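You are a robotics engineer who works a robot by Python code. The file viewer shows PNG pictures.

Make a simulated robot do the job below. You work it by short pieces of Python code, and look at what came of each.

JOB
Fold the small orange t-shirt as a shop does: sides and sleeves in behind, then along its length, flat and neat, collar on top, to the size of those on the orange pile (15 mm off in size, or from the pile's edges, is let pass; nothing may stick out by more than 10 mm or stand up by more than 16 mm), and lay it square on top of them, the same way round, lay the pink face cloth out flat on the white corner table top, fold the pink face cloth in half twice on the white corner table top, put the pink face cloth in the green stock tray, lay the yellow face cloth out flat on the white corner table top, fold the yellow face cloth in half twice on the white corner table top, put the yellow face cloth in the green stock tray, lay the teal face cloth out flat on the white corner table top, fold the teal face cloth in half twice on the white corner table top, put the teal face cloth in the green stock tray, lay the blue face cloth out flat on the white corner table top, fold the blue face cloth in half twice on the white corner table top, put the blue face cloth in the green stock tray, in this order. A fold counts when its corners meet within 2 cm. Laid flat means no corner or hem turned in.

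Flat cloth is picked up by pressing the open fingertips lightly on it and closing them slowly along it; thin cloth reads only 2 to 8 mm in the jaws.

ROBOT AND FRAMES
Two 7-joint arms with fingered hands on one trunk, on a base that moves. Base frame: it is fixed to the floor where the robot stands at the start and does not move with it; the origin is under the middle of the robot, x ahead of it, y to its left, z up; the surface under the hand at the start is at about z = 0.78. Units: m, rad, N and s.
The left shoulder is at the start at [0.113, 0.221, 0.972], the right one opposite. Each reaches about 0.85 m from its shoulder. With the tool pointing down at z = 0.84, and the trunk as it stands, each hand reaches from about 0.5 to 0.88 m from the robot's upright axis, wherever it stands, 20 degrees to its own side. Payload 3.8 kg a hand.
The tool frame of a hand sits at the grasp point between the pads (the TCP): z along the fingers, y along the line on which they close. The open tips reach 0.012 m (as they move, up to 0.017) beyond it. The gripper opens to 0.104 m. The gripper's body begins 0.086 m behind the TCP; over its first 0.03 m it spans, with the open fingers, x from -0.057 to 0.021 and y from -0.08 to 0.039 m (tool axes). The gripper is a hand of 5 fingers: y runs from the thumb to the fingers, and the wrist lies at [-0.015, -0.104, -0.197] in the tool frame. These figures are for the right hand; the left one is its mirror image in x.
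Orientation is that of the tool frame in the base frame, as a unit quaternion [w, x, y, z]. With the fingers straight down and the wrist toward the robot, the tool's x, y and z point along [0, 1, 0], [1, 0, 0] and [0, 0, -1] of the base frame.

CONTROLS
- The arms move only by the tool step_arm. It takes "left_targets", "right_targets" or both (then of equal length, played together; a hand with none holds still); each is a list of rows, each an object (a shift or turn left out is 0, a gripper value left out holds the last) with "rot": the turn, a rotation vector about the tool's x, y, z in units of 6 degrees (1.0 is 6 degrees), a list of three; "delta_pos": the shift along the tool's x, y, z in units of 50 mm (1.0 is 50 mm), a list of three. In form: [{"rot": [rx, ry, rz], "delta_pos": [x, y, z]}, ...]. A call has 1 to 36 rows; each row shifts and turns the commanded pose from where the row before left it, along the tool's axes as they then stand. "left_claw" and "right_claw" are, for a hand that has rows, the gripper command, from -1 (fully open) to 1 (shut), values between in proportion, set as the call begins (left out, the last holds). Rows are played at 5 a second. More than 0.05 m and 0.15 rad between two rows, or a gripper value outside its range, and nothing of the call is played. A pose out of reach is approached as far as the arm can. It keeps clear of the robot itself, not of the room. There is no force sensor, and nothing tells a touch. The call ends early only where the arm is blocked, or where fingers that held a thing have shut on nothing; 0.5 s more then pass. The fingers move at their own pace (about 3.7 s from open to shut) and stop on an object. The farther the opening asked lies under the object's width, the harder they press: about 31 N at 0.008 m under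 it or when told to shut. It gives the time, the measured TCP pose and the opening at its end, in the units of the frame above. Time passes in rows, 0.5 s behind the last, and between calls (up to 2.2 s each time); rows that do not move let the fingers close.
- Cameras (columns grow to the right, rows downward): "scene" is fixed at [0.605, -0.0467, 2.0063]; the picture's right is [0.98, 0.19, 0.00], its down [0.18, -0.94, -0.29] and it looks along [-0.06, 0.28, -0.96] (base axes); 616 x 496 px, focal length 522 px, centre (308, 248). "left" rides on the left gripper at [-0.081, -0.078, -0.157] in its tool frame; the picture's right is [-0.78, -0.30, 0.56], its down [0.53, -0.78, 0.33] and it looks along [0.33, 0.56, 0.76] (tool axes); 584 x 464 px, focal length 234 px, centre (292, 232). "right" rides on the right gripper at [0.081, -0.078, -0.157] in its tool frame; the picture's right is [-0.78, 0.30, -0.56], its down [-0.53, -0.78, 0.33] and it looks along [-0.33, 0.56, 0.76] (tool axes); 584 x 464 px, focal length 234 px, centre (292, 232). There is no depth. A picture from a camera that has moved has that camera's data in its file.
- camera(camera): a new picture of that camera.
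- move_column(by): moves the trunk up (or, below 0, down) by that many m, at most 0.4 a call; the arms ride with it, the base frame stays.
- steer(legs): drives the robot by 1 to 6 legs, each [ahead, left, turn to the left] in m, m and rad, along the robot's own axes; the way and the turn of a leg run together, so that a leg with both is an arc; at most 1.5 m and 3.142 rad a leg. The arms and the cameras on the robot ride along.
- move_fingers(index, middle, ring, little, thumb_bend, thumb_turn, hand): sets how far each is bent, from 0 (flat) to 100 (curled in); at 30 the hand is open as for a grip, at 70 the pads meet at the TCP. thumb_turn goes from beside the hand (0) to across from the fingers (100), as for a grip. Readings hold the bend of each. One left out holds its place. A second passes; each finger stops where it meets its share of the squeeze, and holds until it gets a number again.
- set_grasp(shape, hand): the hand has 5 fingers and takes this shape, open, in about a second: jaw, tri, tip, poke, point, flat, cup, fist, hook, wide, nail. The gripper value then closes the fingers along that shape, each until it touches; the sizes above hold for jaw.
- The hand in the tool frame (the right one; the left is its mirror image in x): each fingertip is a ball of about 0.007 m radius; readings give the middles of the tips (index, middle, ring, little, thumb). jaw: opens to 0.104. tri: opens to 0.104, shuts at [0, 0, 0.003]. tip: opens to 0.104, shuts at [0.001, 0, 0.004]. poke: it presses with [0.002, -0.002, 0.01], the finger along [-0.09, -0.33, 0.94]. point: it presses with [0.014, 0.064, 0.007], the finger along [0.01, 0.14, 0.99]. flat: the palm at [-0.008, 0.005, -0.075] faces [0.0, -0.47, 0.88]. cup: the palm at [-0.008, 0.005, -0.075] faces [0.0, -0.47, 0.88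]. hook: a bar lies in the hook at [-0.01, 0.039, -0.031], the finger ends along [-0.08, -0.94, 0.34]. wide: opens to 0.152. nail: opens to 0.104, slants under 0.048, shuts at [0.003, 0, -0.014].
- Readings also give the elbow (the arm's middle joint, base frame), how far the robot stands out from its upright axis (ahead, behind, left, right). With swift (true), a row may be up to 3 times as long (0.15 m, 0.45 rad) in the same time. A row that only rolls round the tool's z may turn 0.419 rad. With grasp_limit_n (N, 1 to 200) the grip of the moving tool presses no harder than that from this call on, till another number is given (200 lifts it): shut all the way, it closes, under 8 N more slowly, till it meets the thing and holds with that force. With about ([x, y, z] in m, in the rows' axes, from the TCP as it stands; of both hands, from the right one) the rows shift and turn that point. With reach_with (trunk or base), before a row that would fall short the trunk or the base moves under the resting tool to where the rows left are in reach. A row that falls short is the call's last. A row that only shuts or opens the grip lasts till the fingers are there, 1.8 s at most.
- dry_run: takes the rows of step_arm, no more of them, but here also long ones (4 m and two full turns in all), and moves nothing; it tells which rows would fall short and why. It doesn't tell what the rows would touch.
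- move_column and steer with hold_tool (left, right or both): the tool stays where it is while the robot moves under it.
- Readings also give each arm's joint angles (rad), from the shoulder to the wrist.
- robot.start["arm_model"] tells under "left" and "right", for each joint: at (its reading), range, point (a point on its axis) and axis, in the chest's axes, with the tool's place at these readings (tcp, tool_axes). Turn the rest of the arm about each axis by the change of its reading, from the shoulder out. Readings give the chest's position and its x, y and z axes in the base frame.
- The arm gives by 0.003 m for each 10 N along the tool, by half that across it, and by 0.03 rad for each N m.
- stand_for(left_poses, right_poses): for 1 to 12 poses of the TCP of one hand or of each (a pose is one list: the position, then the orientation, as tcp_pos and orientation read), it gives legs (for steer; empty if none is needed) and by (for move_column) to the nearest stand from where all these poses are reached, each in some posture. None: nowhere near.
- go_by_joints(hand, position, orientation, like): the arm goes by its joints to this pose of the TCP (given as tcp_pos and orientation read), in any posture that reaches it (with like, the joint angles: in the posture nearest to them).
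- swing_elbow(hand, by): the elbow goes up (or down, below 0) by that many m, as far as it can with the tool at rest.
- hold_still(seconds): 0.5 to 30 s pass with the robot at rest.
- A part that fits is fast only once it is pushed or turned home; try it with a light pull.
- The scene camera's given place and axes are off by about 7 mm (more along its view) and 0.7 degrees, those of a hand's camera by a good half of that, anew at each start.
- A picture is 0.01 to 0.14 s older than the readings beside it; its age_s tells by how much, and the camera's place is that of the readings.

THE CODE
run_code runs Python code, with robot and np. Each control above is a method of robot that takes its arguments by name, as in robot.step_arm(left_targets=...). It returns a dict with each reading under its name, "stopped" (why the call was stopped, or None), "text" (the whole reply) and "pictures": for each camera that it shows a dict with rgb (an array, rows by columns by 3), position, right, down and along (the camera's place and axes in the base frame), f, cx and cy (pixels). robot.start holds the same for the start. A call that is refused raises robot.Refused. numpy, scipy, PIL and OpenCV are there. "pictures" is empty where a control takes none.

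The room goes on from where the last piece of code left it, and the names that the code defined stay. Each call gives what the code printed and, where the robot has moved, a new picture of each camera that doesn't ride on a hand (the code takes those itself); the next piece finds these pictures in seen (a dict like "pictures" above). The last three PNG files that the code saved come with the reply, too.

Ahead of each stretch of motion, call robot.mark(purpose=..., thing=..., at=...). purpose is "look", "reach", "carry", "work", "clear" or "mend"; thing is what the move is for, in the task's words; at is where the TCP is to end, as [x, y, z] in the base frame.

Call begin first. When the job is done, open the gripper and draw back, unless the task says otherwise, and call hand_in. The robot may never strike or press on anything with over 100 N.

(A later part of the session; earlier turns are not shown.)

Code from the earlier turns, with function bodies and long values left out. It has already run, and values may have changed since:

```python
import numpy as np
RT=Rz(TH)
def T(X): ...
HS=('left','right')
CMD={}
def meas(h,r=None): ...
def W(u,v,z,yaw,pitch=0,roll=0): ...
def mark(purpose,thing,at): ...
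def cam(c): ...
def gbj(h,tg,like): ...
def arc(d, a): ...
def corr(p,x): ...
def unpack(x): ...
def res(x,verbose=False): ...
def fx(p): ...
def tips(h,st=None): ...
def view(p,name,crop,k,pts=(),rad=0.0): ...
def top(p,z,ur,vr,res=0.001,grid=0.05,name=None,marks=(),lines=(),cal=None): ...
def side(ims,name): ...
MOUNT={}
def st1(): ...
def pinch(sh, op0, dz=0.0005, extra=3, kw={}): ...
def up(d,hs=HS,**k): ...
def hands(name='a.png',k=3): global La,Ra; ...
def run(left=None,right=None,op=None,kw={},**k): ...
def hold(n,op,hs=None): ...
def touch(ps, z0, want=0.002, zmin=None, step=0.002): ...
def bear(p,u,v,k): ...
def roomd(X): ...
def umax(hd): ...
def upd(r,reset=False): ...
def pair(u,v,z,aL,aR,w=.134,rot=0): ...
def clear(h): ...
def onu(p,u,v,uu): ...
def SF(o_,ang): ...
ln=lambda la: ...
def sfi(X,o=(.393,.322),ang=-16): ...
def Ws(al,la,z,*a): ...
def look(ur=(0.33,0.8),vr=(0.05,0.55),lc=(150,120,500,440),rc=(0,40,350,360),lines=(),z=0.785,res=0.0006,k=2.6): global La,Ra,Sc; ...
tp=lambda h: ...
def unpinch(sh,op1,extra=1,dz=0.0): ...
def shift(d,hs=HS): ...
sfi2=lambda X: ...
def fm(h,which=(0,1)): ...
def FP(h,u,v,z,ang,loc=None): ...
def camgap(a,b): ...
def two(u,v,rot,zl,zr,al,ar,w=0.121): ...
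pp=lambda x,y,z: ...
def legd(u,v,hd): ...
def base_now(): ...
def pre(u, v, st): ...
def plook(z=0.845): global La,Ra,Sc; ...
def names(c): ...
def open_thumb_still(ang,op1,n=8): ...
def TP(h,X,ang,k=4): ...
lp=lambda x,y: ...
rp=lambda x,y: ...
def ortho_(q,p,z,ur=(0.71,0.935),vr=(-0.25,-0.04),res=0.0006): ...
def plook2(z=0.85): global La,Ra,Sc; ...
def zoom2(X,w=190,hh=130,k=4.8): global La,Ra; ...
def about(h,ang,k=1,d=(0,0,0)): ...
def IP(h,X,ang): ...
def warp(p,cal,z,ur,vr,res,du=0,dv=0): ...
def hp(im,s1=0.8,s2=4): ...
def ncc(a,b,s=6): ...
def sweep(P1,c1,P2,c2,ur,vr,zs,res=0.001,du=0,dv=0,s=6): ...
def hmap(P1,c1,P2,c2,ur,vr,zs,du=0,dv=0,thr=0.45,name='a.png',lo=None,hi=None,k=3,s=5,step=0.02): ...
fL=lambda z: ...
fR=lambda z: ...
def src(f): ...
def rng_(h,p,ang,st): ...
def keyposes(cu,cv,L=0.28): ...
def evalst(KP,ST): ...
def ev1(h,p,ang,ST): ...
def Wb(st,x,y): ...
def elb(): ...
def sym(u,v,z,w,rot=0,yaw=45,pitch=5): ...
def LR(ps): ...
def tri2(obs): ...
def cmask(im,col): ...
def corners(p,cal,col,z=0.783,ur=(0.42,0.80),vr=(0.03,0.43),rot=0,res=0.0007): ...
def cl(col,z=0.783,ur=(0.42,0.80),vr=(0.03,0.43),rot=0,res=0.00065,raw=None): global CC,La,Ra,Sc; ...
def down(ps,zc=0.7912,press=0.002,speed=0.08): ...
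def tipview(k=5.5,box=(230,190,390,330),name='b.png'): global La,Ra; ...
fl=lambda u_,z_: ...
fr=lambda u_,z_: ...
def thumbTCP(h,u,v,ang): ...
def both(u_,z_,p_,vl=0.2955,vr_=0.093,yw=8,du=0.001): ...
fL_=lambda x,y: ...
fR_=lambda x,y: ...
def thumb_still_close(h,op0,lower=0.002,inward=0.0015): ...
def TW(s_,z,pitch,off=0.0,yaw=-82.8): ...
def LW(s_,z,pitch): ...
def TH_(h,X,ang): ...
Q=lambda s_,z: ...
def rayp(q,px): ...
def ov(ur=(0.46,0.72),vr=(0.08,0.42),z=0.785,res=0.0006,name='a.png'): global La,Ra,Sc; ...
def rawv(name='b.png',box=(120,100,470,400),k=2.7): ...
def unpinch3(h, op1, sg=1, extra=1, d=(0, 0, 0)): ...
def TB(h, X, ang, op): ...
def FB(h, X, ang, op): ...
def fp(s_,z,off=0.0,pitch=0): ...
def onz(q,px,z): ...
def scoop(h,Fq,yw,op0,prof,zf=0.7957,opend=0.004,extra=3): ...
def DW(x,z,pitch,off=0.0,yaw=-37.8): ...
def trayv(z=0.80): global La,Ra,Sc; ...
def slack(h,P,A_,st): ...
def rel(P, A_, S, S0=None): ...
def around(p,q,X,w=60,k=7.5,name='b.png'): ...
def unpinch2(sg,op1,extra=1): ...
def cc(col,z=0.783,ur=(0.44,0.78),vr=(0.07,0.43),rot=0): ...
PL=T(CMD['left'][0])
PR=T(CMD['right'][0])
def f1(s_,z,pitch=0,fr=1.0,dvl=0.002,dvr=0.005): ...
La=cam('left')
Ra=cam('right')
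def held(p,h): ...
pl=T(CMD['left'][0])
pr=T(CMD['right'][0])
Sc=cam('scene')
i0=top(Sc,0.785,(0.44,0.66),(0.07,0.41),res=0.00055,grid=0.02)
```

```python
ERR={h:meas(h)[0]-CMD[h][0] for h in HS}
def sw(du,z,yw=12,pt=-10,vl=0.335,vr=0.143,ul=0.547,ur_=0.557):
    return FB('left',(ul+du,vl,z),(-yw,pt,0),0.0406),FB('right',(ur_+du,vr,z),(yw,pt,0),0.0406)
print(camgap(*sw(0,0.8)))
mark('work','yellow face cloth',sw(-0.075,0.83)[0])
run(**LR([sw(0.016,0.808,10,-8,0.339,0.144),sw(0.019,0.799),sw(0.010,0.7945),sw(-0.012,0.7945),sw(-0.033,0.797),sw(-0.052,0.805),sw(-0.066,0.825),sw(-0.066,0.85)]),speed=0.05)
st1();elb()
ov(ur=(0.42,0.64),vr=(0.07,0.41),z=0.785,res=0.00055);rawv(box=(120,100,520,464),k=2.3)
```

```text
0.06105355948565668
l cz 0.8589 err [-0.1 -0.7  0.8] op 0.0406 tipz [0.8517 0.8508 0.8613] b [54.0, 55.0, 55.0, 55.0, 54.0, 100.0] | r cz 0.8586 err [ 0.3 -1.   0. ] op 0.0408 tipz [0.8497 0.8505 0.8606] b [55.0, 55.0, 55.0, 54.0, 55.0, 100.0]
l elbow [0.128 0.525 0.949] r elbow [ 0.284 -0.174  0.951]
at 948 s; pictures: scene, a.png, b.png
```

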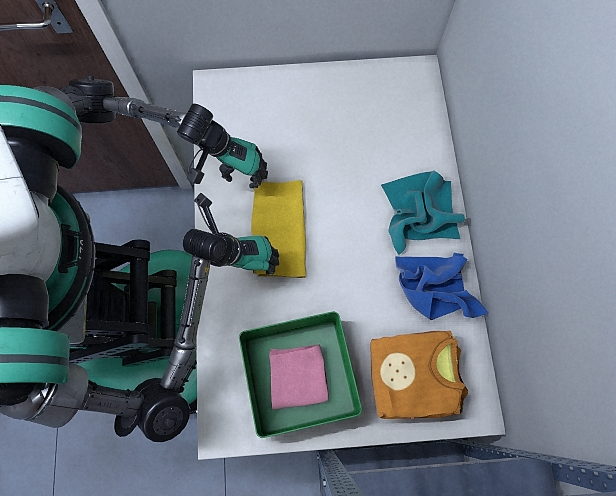

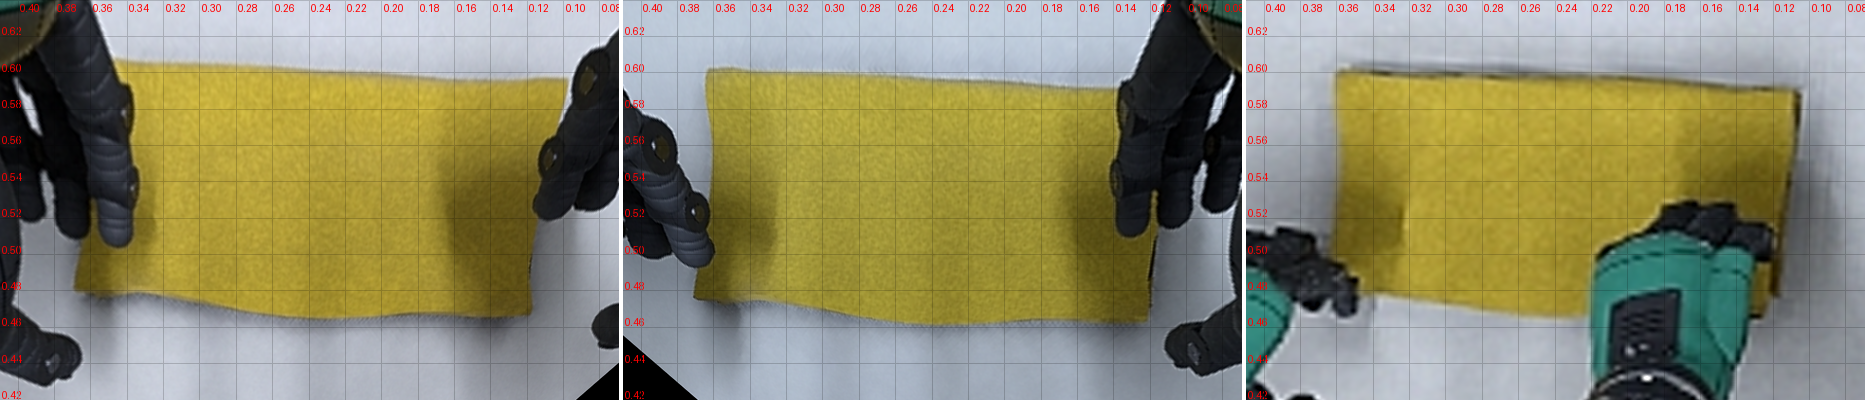

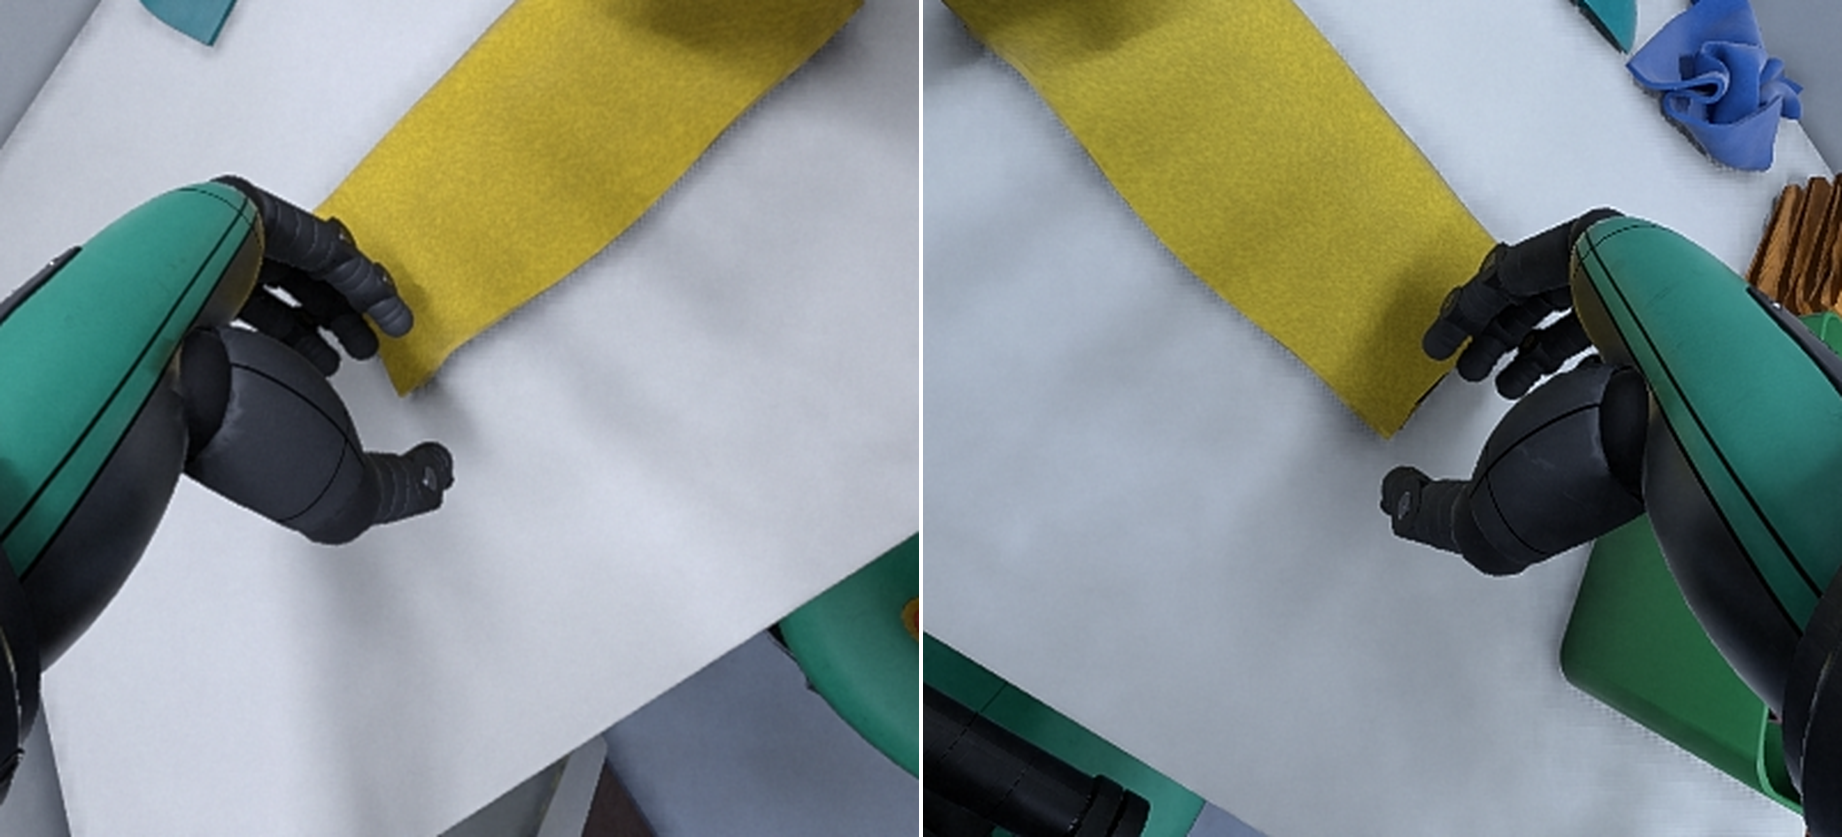

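```python
qL=corr(La,MOUNT['left']);qR=corr(Ra,MOUNT['right']);qS=fx(Sc)
(i1,b1),(i2,b2),(i3,b3)=around(La,qL,(0.48,0.358,0.785),22,14),around(Ra,qR,(0.475,0.122,0.785),22,14),around(Sc,qS,(0.48,0.125,0.785),22,14)
side([i1,i2,i3],'b.png');print(b1,b2,b3)
```

```text
(np.int64(279), np.int64(245), np.int64(323), np.int64(289)) (np.int64(250), np.int64(261), np.int64(294), np.int64(305)) (np.int64(237), np.int64(251), np.int64(281), np.int64(295))
at 948 s; pictures: b.png
```

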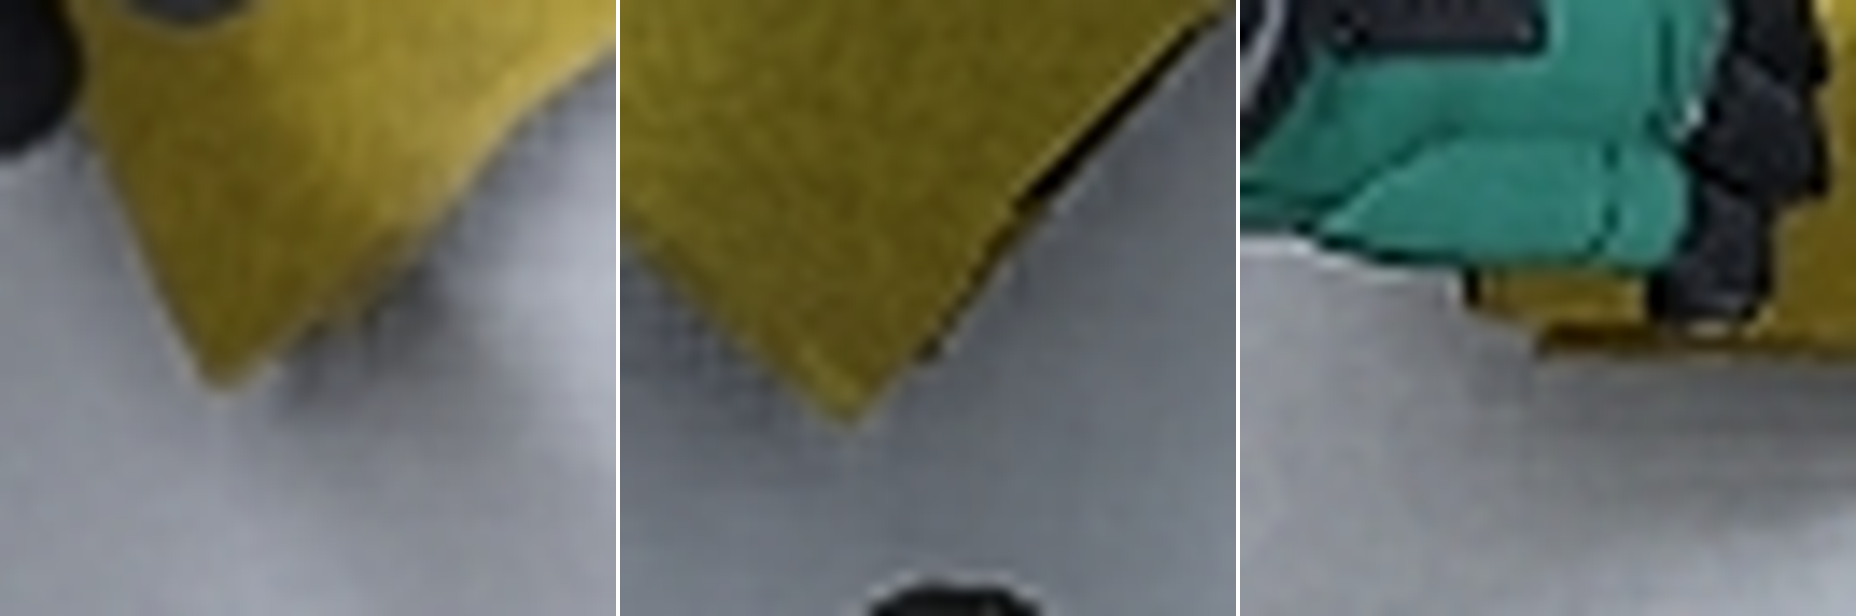

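```python
def pz(q,b,k,px,z,x0=0): return onz(q,(b[0]+(px[0]-x0)/k,b[1]+px[1]/k),z).round(4)
print('L top',pz(qL,b1,14,(222,388),0.786),'L bot?',pz(qL,b1,14,(335,325),0.782))
print('R top',pz(qR,b2,14,(850,425),0.786,620),'R bot',pz(qR,b2,14,(930,362),0.782,620))
print('S top',pz(qS,b3,14,(1470,305),0.786,1240),'S bot',pz(qS,b3,14,(1538,355),0.782,1240))
```

```text
L top [0.4798 0.3682 0.786 ] L bot? [0.4785 0.3583 0.782 ]
R top [0.4631 0.122  0.786 ] R bot [0.4722 0.1182 0.782 ]
S top [0.4656 0.1264 0.786 ] S bot [0.4765 0.1177 0.782 ]
at 948 s; pictures: none, as the robot has not moved
```

```python
YW=-92.4
ax=np.array([np.cos(np.radians(YW+180)),np.sin(np.radians(YW+180))])
ERR={h:meas(h)[0]-CMD[h][0] for h in HS}
aL=(YW,-1,0);tb=np.array([0.527,0.159])
mark('reach','yellow face cloth',TB('left',(tb[0],tb[1],0.788),aL,0.04))
Lw=[W(0.485,0.315,0.87,-35,-6,0),W(0.515,0.24,0.865,-66,-3,0),TB('left',(tb[0],tb[1]+0.015,0.84),(-88,-1,0),0.04),TB('left',(tb[0],tb[1],0.812),aL,0.04)]
Rw=[W(0.47,0.08,0.905,30,-4,0),W(0.48,0.0,0.94,52,3,0),W(0.49,-0.06,0.955,68,8,0),W(0.49,-0.075,0.96,70,8,0)]
print([round(camgap(a,b),3) for a,b in zip(Lw,Rw)])
run(left=Lw,right=Rw,speed=0.15)
st1();print((tips('left')@RT).round(3));elb()
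ov(res=0.0005,z=0.783,ur=(0.43,0.63),vr=(0.07,0.39))
```

```text
[np.float64(0.171), np.float64(0.3), np.float64(0.361), np.float64(0.381)]
l cz 0.8152 err [-0.2 -0.6  1. ] op 0.0406 tipz [0.8122 0.8114 0.8135] b [54.0, 55.0, 55.0, 55.0, 54.0, 100.0] | r cz 0.9600 err [ 0.7 -1.1 -0.5] op 0.0408 tipz [0.9592 0.96   0.9526] b [55.0, 55.0, 55.0, 54.0, 55.0, 100.0]
[[0.519 0.105 0.812]
 [0.536 0.104 0.811]
 [0.552 0.104 0.816]
 [0.568 0.1   0.827]
 [0.528 0.16  0.813]]
l elbow [0.278 0.414 0.952] r elbow [ 0.184 -0.362  1.05 ]
at 952 s; pictures: scene, a.png
```

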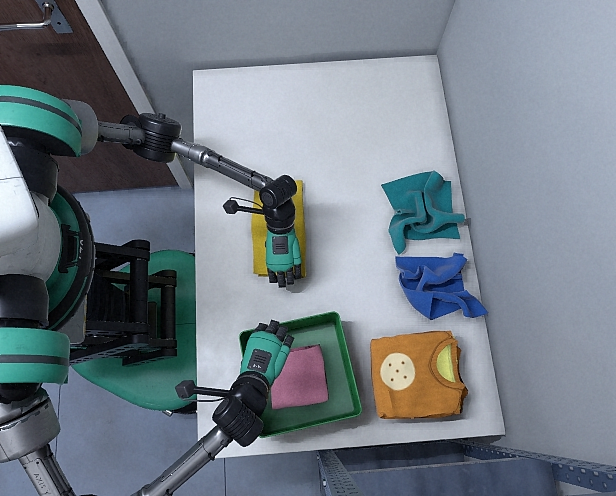

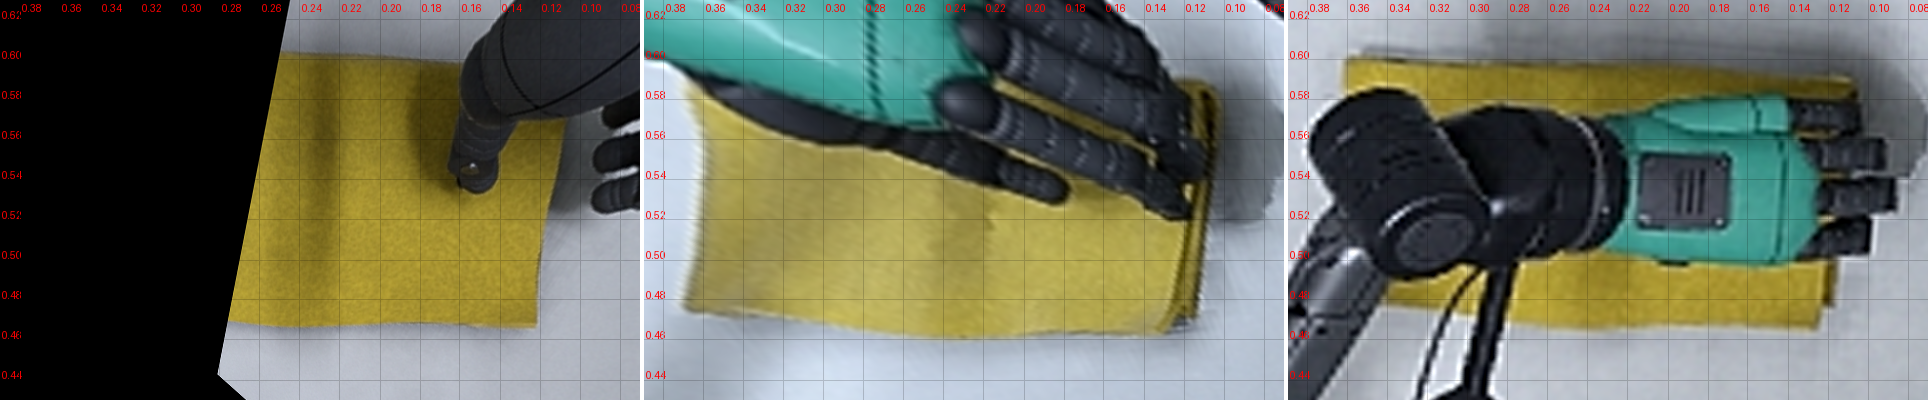

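```python
ERR={h:meas(h)[0]-CMD[h][0] for h in HS}
aL=(YW,-2,0)
run(left=[TB('left',(0.526,0.1545,0.80),aL,0.04),TB('left',(0.526,0.1545,0.7866),aL,0.04)],speed=0.05);st1()
pinch({'left':-1},0.04,dz=0.0,kw=dict(grasp_limit_n=15));st1()
P0=T(CMD['left'][0]);print(P0)
def fp(s_,z,off=0.0,pitch=0,dy=0):
    q=P0[:2]+ax*s_+np.array([-ax[1],ax[0]])*off
    return W(q[0],q[1],z,YW+dy,pitch,0)
mark('work','yellow face cloth',fp(0.16,0.817))
run(left=[fp(0.008,0.815,pitch=-1)],speed=0.06);st1()
La=cam('left');Ra=cam('right')
side([view(La,'b.png',(230,190,400,360),4.7),view(Ra,'b.png',(195,150,305,250),8)],'b.png')
```

```text
l cz 0.7891 err [ 0.2 -0.6  1.9] op 0.0409 tipz [0.7867 0.7858 0.7887] b [54.0, 55.0, 55.0, 55.0, 53.0, 100.0] | r cz 0.9600 err [ 0.5 -1.  -0.3] op 0.0408 tipz [0.9594 0.9602 0.9528] b [55.0, 55.0, 55.0, 54.0, 55.0, 100.0]
l cz 0.7891 err [ 1.3 -0.9  3.7] op 0.0 tipz [0.7878 0.7885 0.7893] b [66.0, 71.0, 72.0, 72.0, 70.0, 100.0] | r cz 0.9600 err [ 0.4 -0.9 -0.4] op 0.0408 tipz [0.9593 0.9601 0.9527] b [55.0, 55.0, 55.0, 54.0, 55.0, 100.0]
[0.52582204 0.1459924  0.78914973]
l cz 0.8150 err [ 0.3 -1.   0.5] op 0.0 tipz [0.8107 0.8113 0.8123] b [67.0, 71.0, 72.0, 72.0, 70.0, 100.0] | r cz 0.9600 err [ 0.7 -1.1 -0.5] op 0.0408 tipz [0.9592 0.96   0.9526] b [55.0, 55.0, 55.0, 54.0, 55.0, 100.0]
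at 956 s; pictures: scene, b.png
```

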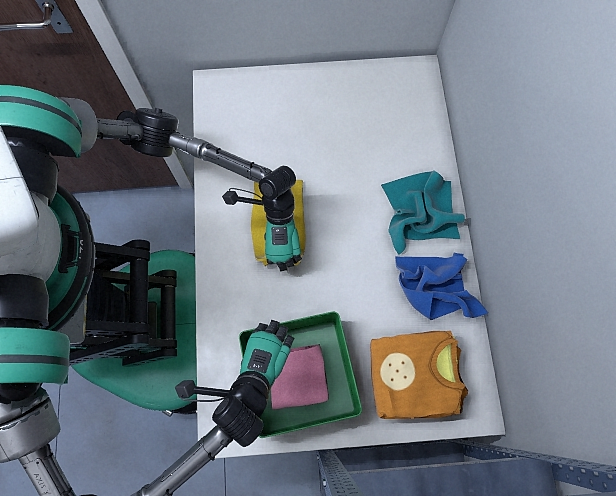

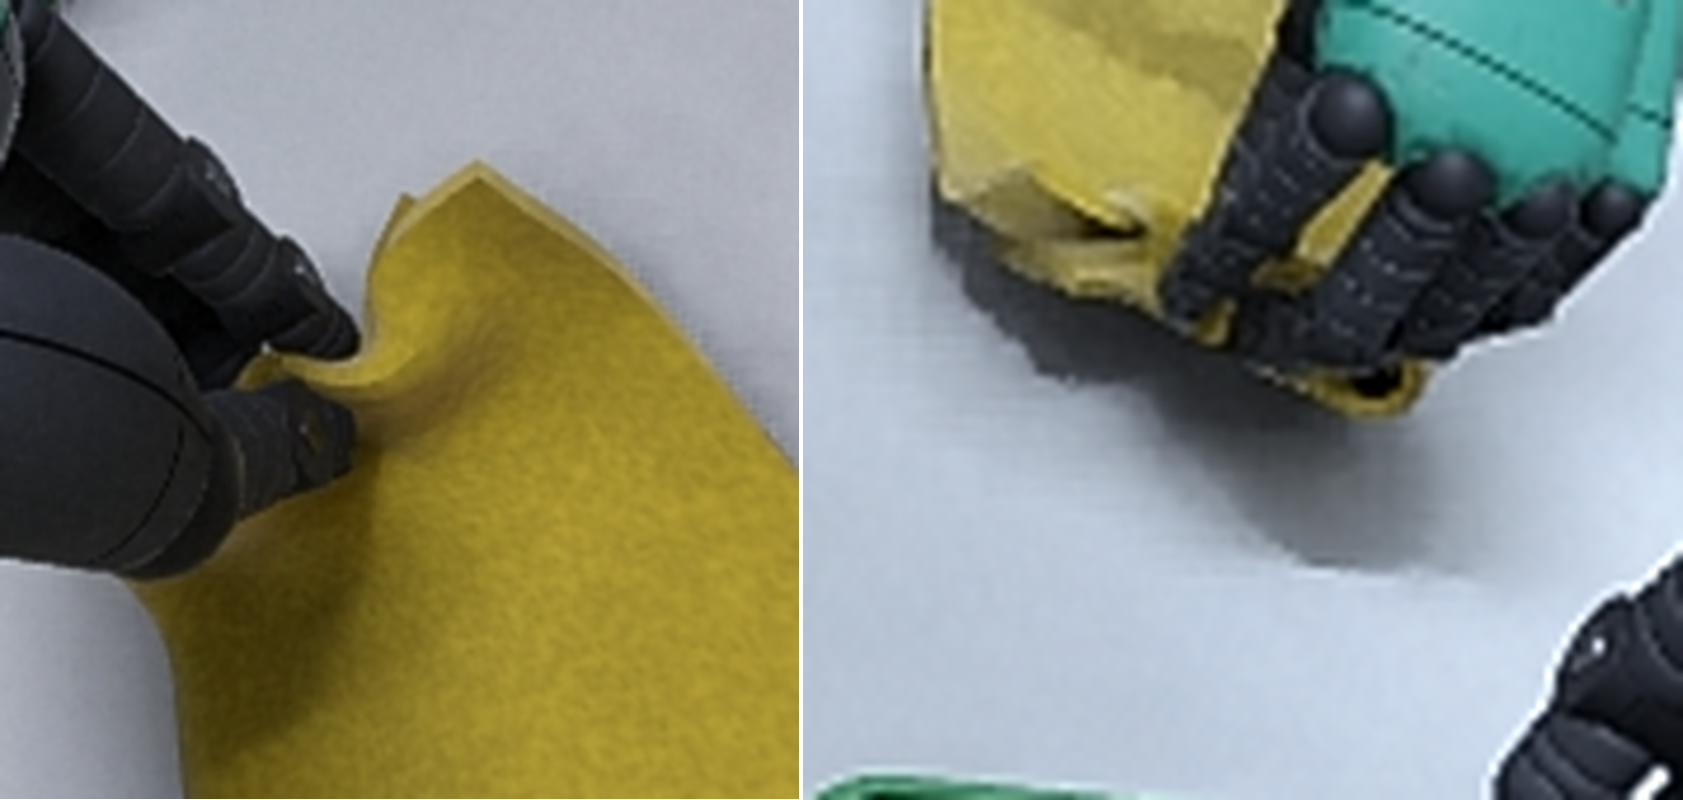

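```python
run(left=[fp(0.028,0.839,0,-1),fp(0.058,0.859,-0.001,0),fp(0.088,0.866,-0.001,0,-1),fp(0.118,0.857,-0.002,-1,-2),fp(0.142,0.838,-0.002,-4,-3),fp(0.157,0.818,-0.002,-7,-4)],speed=0.08);st1()
print((tips('left')@RT).round(3))
ov(res=0.0004,z=0.79,ur=(0.44,0.64),vr=(0.18,0.42));rawv()
```

```text
l cz 0.8180 err [-0.4 -1.2  1.3] op 0.0 tipz [0.8136 0.8141 0.8179] b [67.0, 71.0, 72.0, 72.0, 70.0, 100.0] | r cz 0.9600 err [ 0.6 -1.  -0.5] op 0.0408 tipz [0.9592 0.96   0.9526] b [55.0, 55.0, 55.0, 54.0, 55.0, 100.0]
[[0.529 0.297 0.814]
 [0.547 0.297 0.814]
 [0.562 0.298 0.818]
 [0.577 0.293 0.831]
 [0.538 0.311 0.818]]
at 959 s; pictures: scene, a.png, b.png
```

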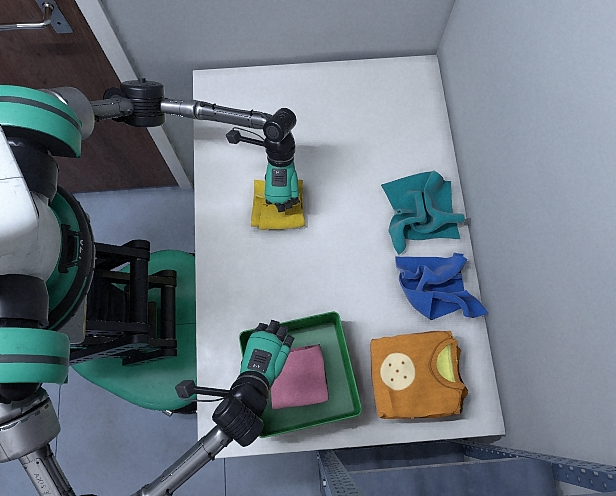

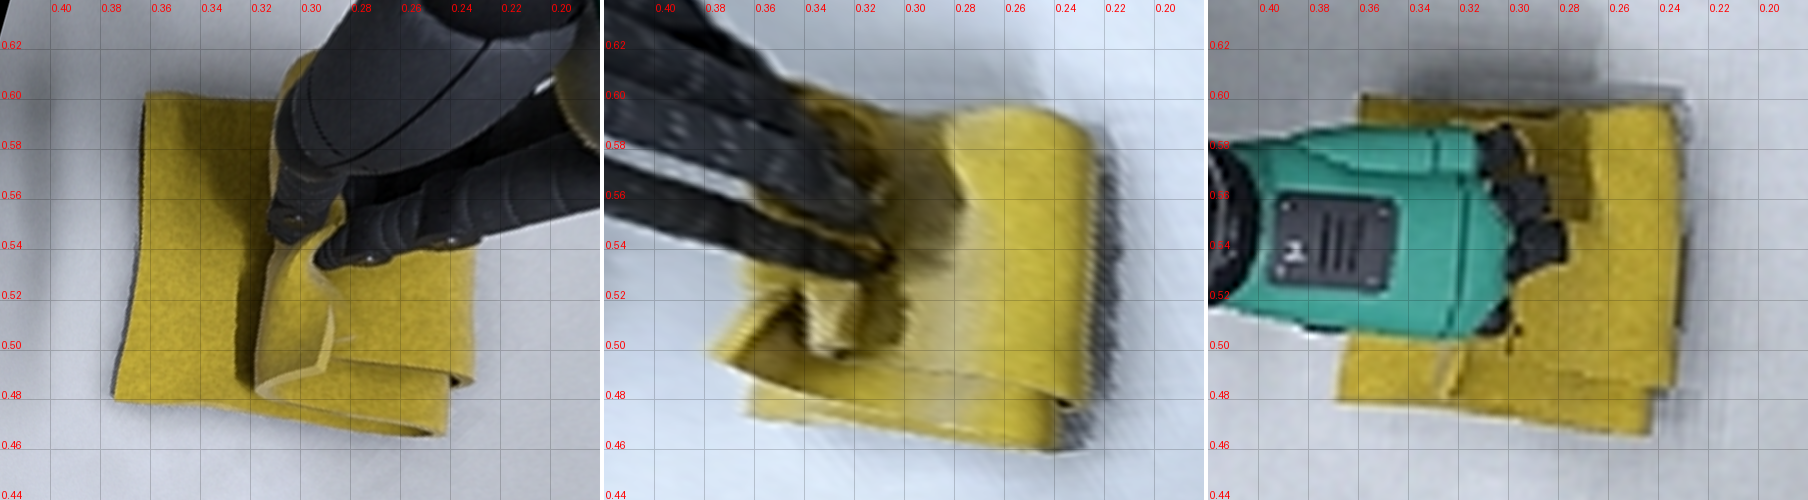

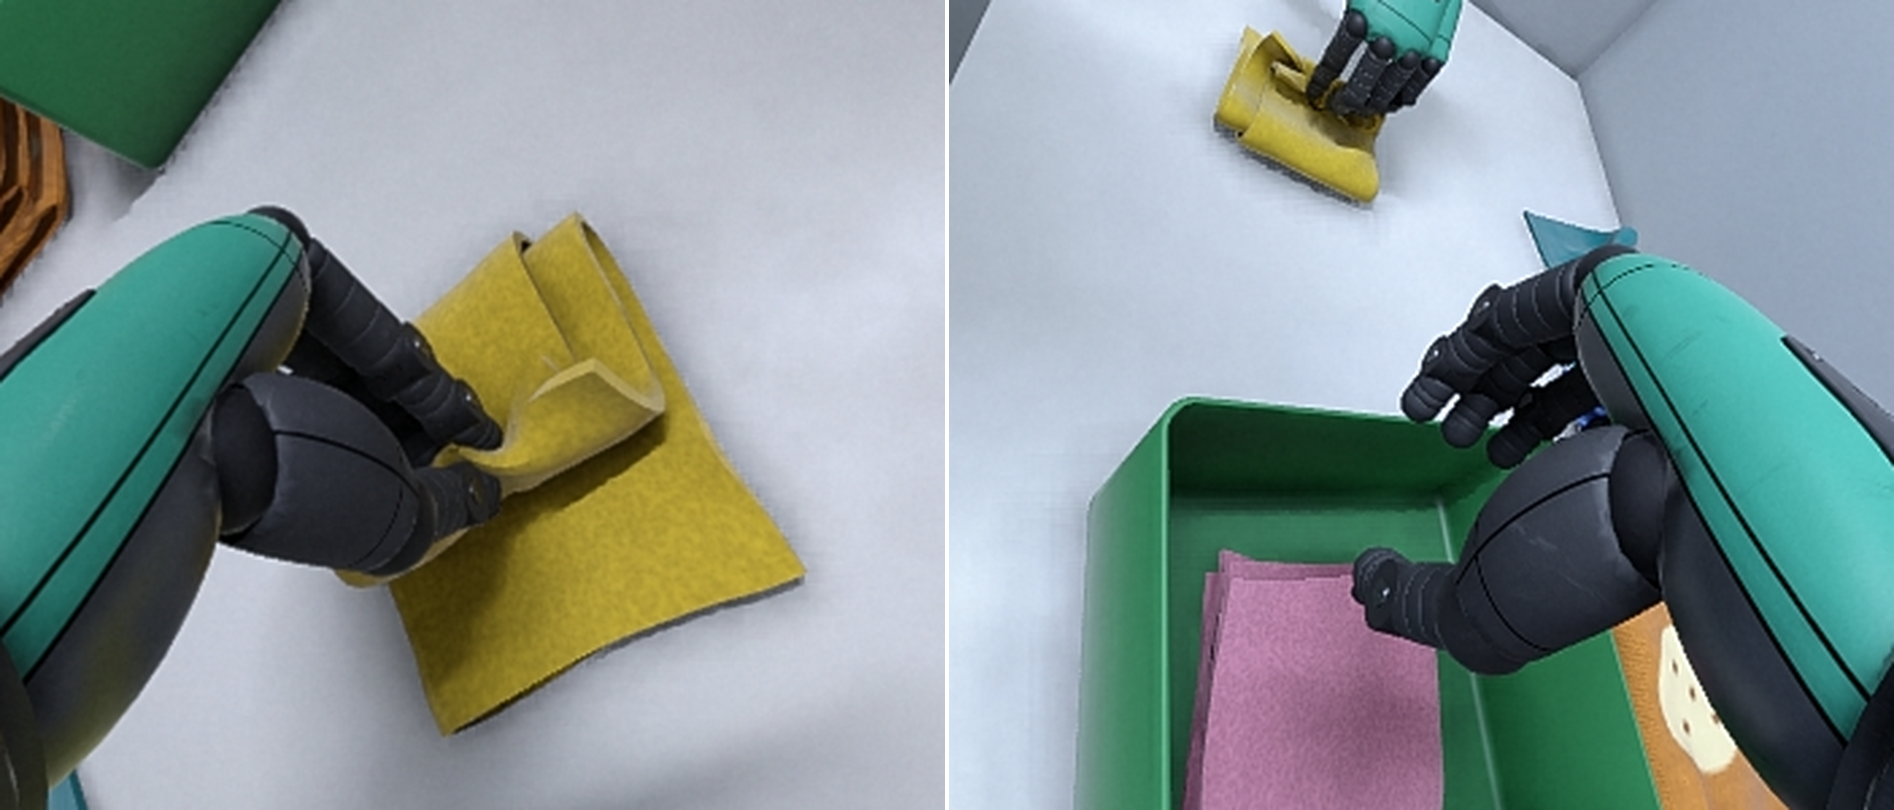

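```python
run(left=[fp(0.163,0.820,0.005,-7,-4),fp(0.168,0.815,0.009,-7,-4)],speed=0.03)
Sc=cam('scene');i0=top(Sc,0.79,(0.44,0.64),(0.18,0.42),res=0.0004,grid=0.02);i0.save('c.png')
unpinch3('left',0.04);st1();print((tips('left')@RT).round(3))
ov(res=0.0004,z=0.79,ur=(0.44,0.64),vr=(0.18,0.42));rawv()
```

```text
l cz 0.8173 err [ 0.1 -1.3  0.5] op 0.0409 tipz [0.8105 0.8115 0.8186] b [55.0, 55.0, 54.0, 55.0, 54.0, 100.0] | r cz 0.9600 err [ 0.7 -0.9 -0.5] op 0.0408 tipz [0.9592 0.96   0.9526] b [55.0, 55.0, 55.0, 54.0, 55.0, 100.0]
[[0.517 0.306 0.811]
 [0.534 0.304 0.812]
 [0.551 0.301 0.814]
 [0.566 0.296 0.825]
 [0.529 0.359 0.819]]
at 962 s; pictures: scene, c.png, a.png, b.png
```

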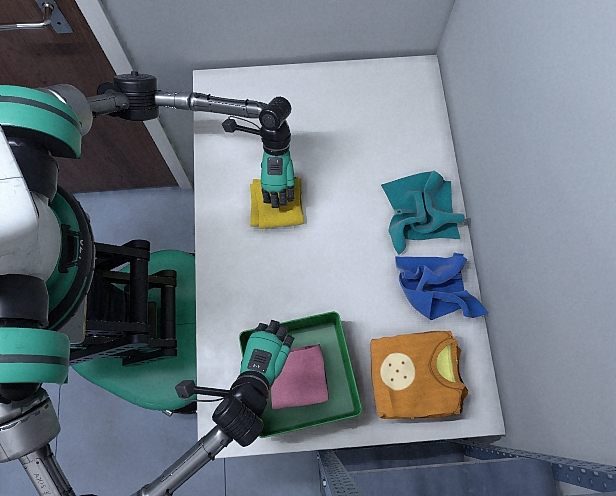

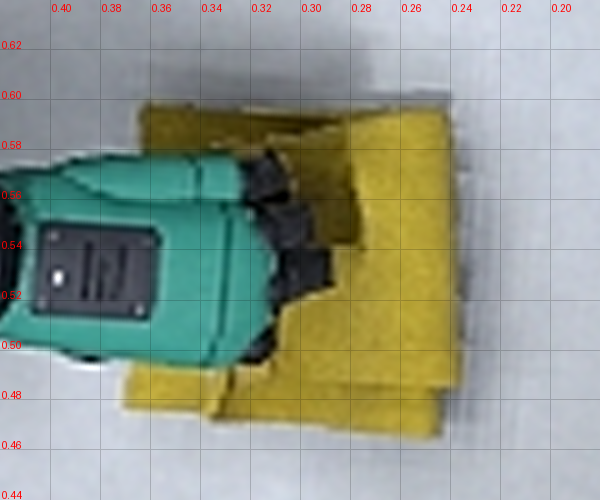

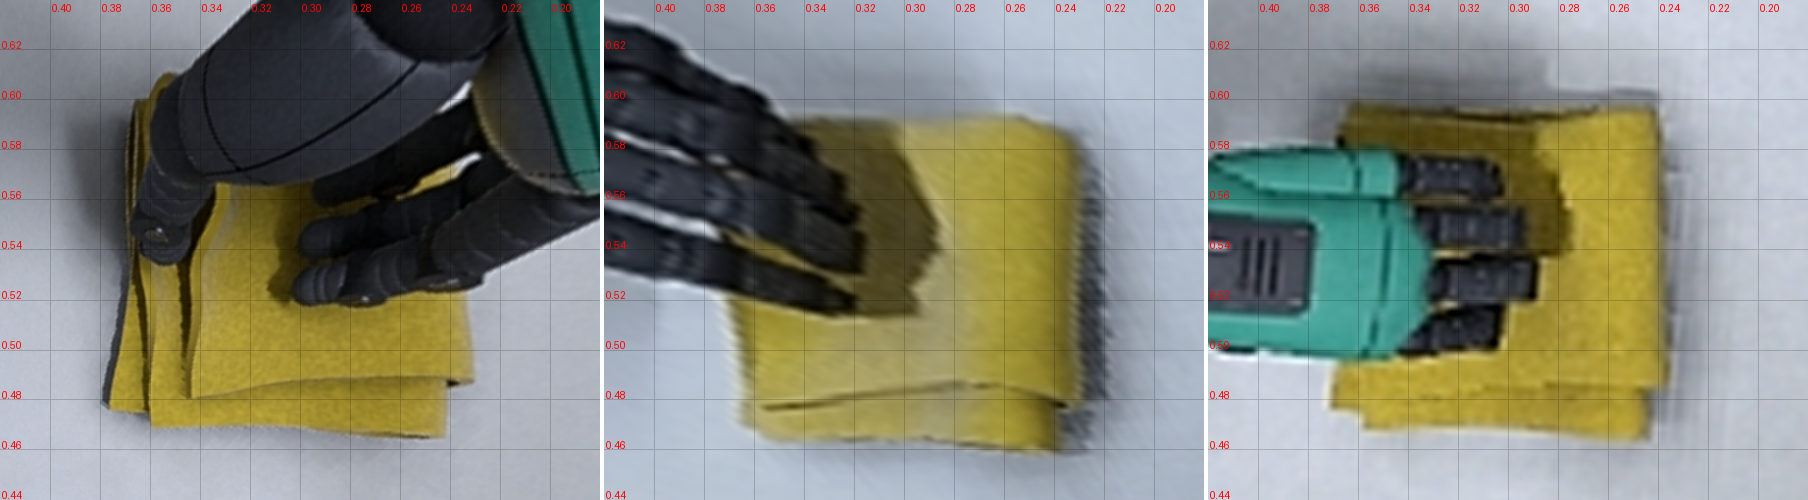

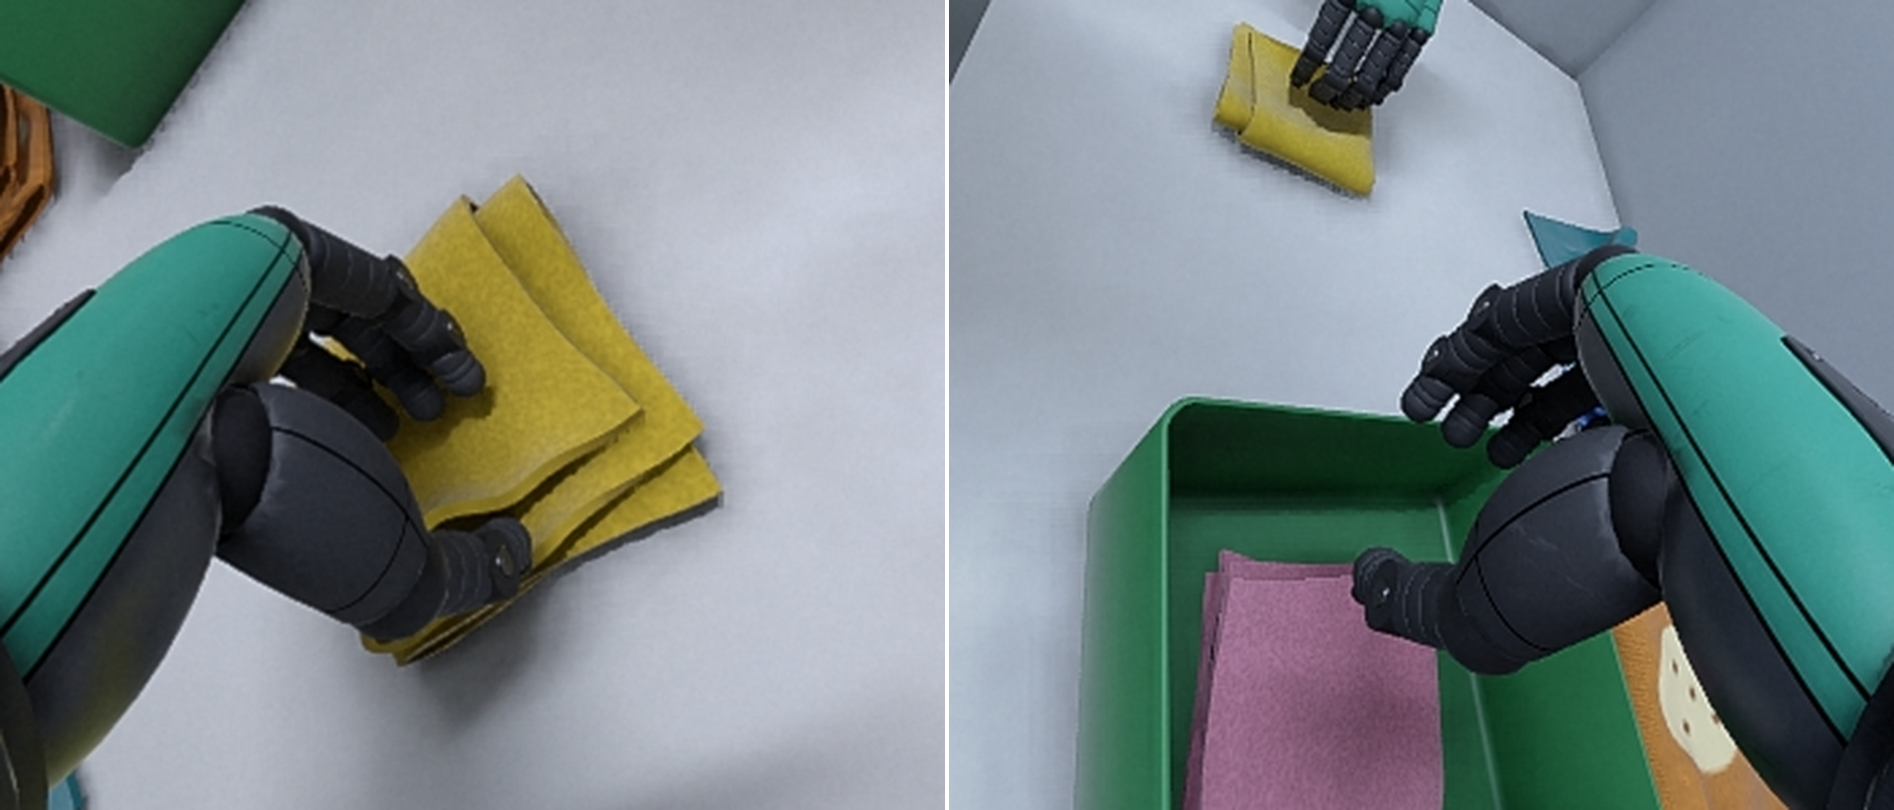

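```python
ERR={h:meas(h)[0]-CMD[h][0] for h in HS}
qL=corr(La,MOUNT['left'])
for nm,px,z in (('4',(642,410),0.797),('3',(702,430),0.792),('2',(720,495),0.786)): print(nm,onz(qL,(120+px[0]/2.7,100+px[1]/2.7),z).round(4))
aL=(YW-2,5,0)
g=TB('left',(0.537,0.3795,0.7935),aL,0.045)
mark('mend','yellow face cloth',g)
run(left=[TB('left',(0.535,0.378,0.812),(YW-3,0,0),0.045),g],speed=0.04,op={'left':0.045});st1();print((tips('left')@RT).round(3))
La=cam('left');i0=view(La,'b.png',(230,190,400,360),5)
pinch({'left':0.62},0.045,dz=0.001,kw=dict(grasp_limit_n=15));st1();print((tips('left')@RT).round(3))
La=cam('left');side([i0,view(La,'b.png',(230,190,400,360),5)],'b.png')
```

```text
4 [0.4799 0.3461 0.797 ]
3 [0.4701 0.3597 0.792 ]
2 [0.4779 0.3763 0.786 ]
l cz 0.8001 err [-0.  -1.3  1.1] op 0.045 tipz [0.8001 0.8015 0.7965] b [53.0, 53.0, 53.0, 53.0, 53.0, 100.0] | r cz 0.9600 err [ 0.5 -1.  -0.5] op 0.0408 tipz [0.9592 0.96   0.9526] b [55.0, 55.0, 55.0, 54.0, 55.0, 100.0]
[[0.526 0.32  0.8  ]
 [0.544 0.321 0.801]
 [0.56  0.318 0.804]
 [0.575 0.317 0.816]
 [0.537 0.379 0.796]]
l cz 0.8011 err [ 0.1 -1.4  2. ] op 0.0 tipz [0.7983 0.7989 0.7978] b [68.0, 70.0, 72.0, 72.0, 70.0, 100.0] | r cz 0.9600 err [ 0.5 -1.1 -0.5] op 0.0408 tipz [0.9592 0.96   0.9526] b [55.0, 55.0, 55.0, 54.0, 55.0, 100.0]
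[[0.526 0.332 0.798]
 [0.545 0.331 0.799]
 [0.56  0.335 0.803]
 [0.575 0.333 0.815]
 [0.534 0.349 0.798]]
at 966 s; pictures: scene, b.png
```

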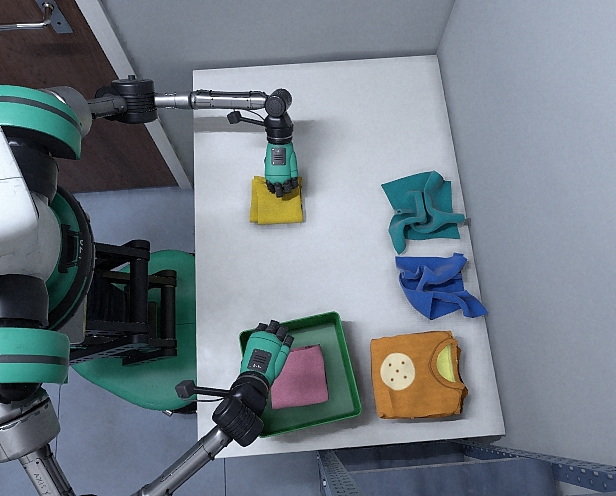

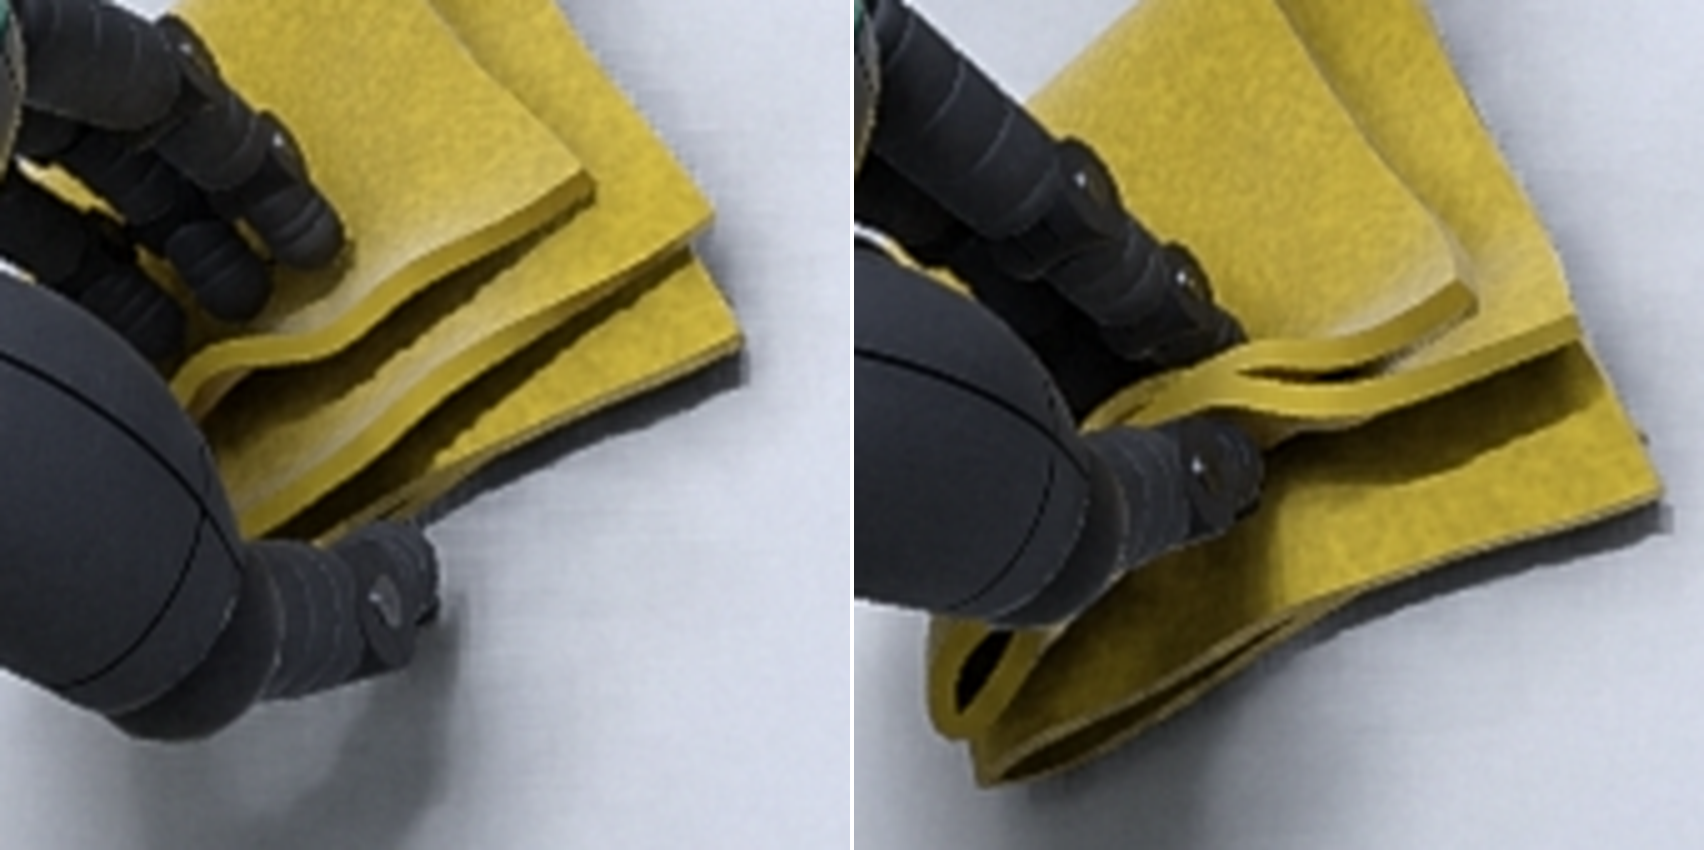

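```python
def sv(name='c.png',z=0.79,ur=(0.44,0.64),vr=(0.18,0.42)):
    global Sc
    Sc=cam('scene');return top(Sc,z,ur,vr,res=0.0004,grid=0.02)
P1=T(CMD['left'][0]);print(P1)
i0=sv()
def arcpose(th,L0,cv,r=0.011,sag=0.004):
    t=np.radians(th);l=L0-r*(np.pi-t)-sag*np.sin(2*t)**0.5
    return cv-r*np.sin(t)+l*np.cos(t),0.792+r*np.cos(t)+l*np.sin(t)
spine=0.244;adv=0.012
cv=spine+0.011+adv/2;L0=np.pi*0.011+(P1[1]-0.008-(spine+0.011))+adv/2
pts=[arcpose(t,L0,cv) for t in (62,45,30,15)];print(np.round(pts,3))
way=[W(P1[0],P1[1]-0.008,0.835,YW-3,3,0),W(P1[0],pts[0][0]+0.014,pts[0][1]+0.004,YW-4,0,0)]
run(left=way,speed=0.07)
i1=sv();side([i0,i1],'c.png');La=cam('left');Ra=cam('right');rawv()
```

```text
[0.53361778 0.33841286 0.80105213]
[[0.293 0.876]
 [0.314 0.861]
 [0.328 0.843]
 [0.337 0.824]]
at 969 s; pictures: scene, c.png, b.png
```

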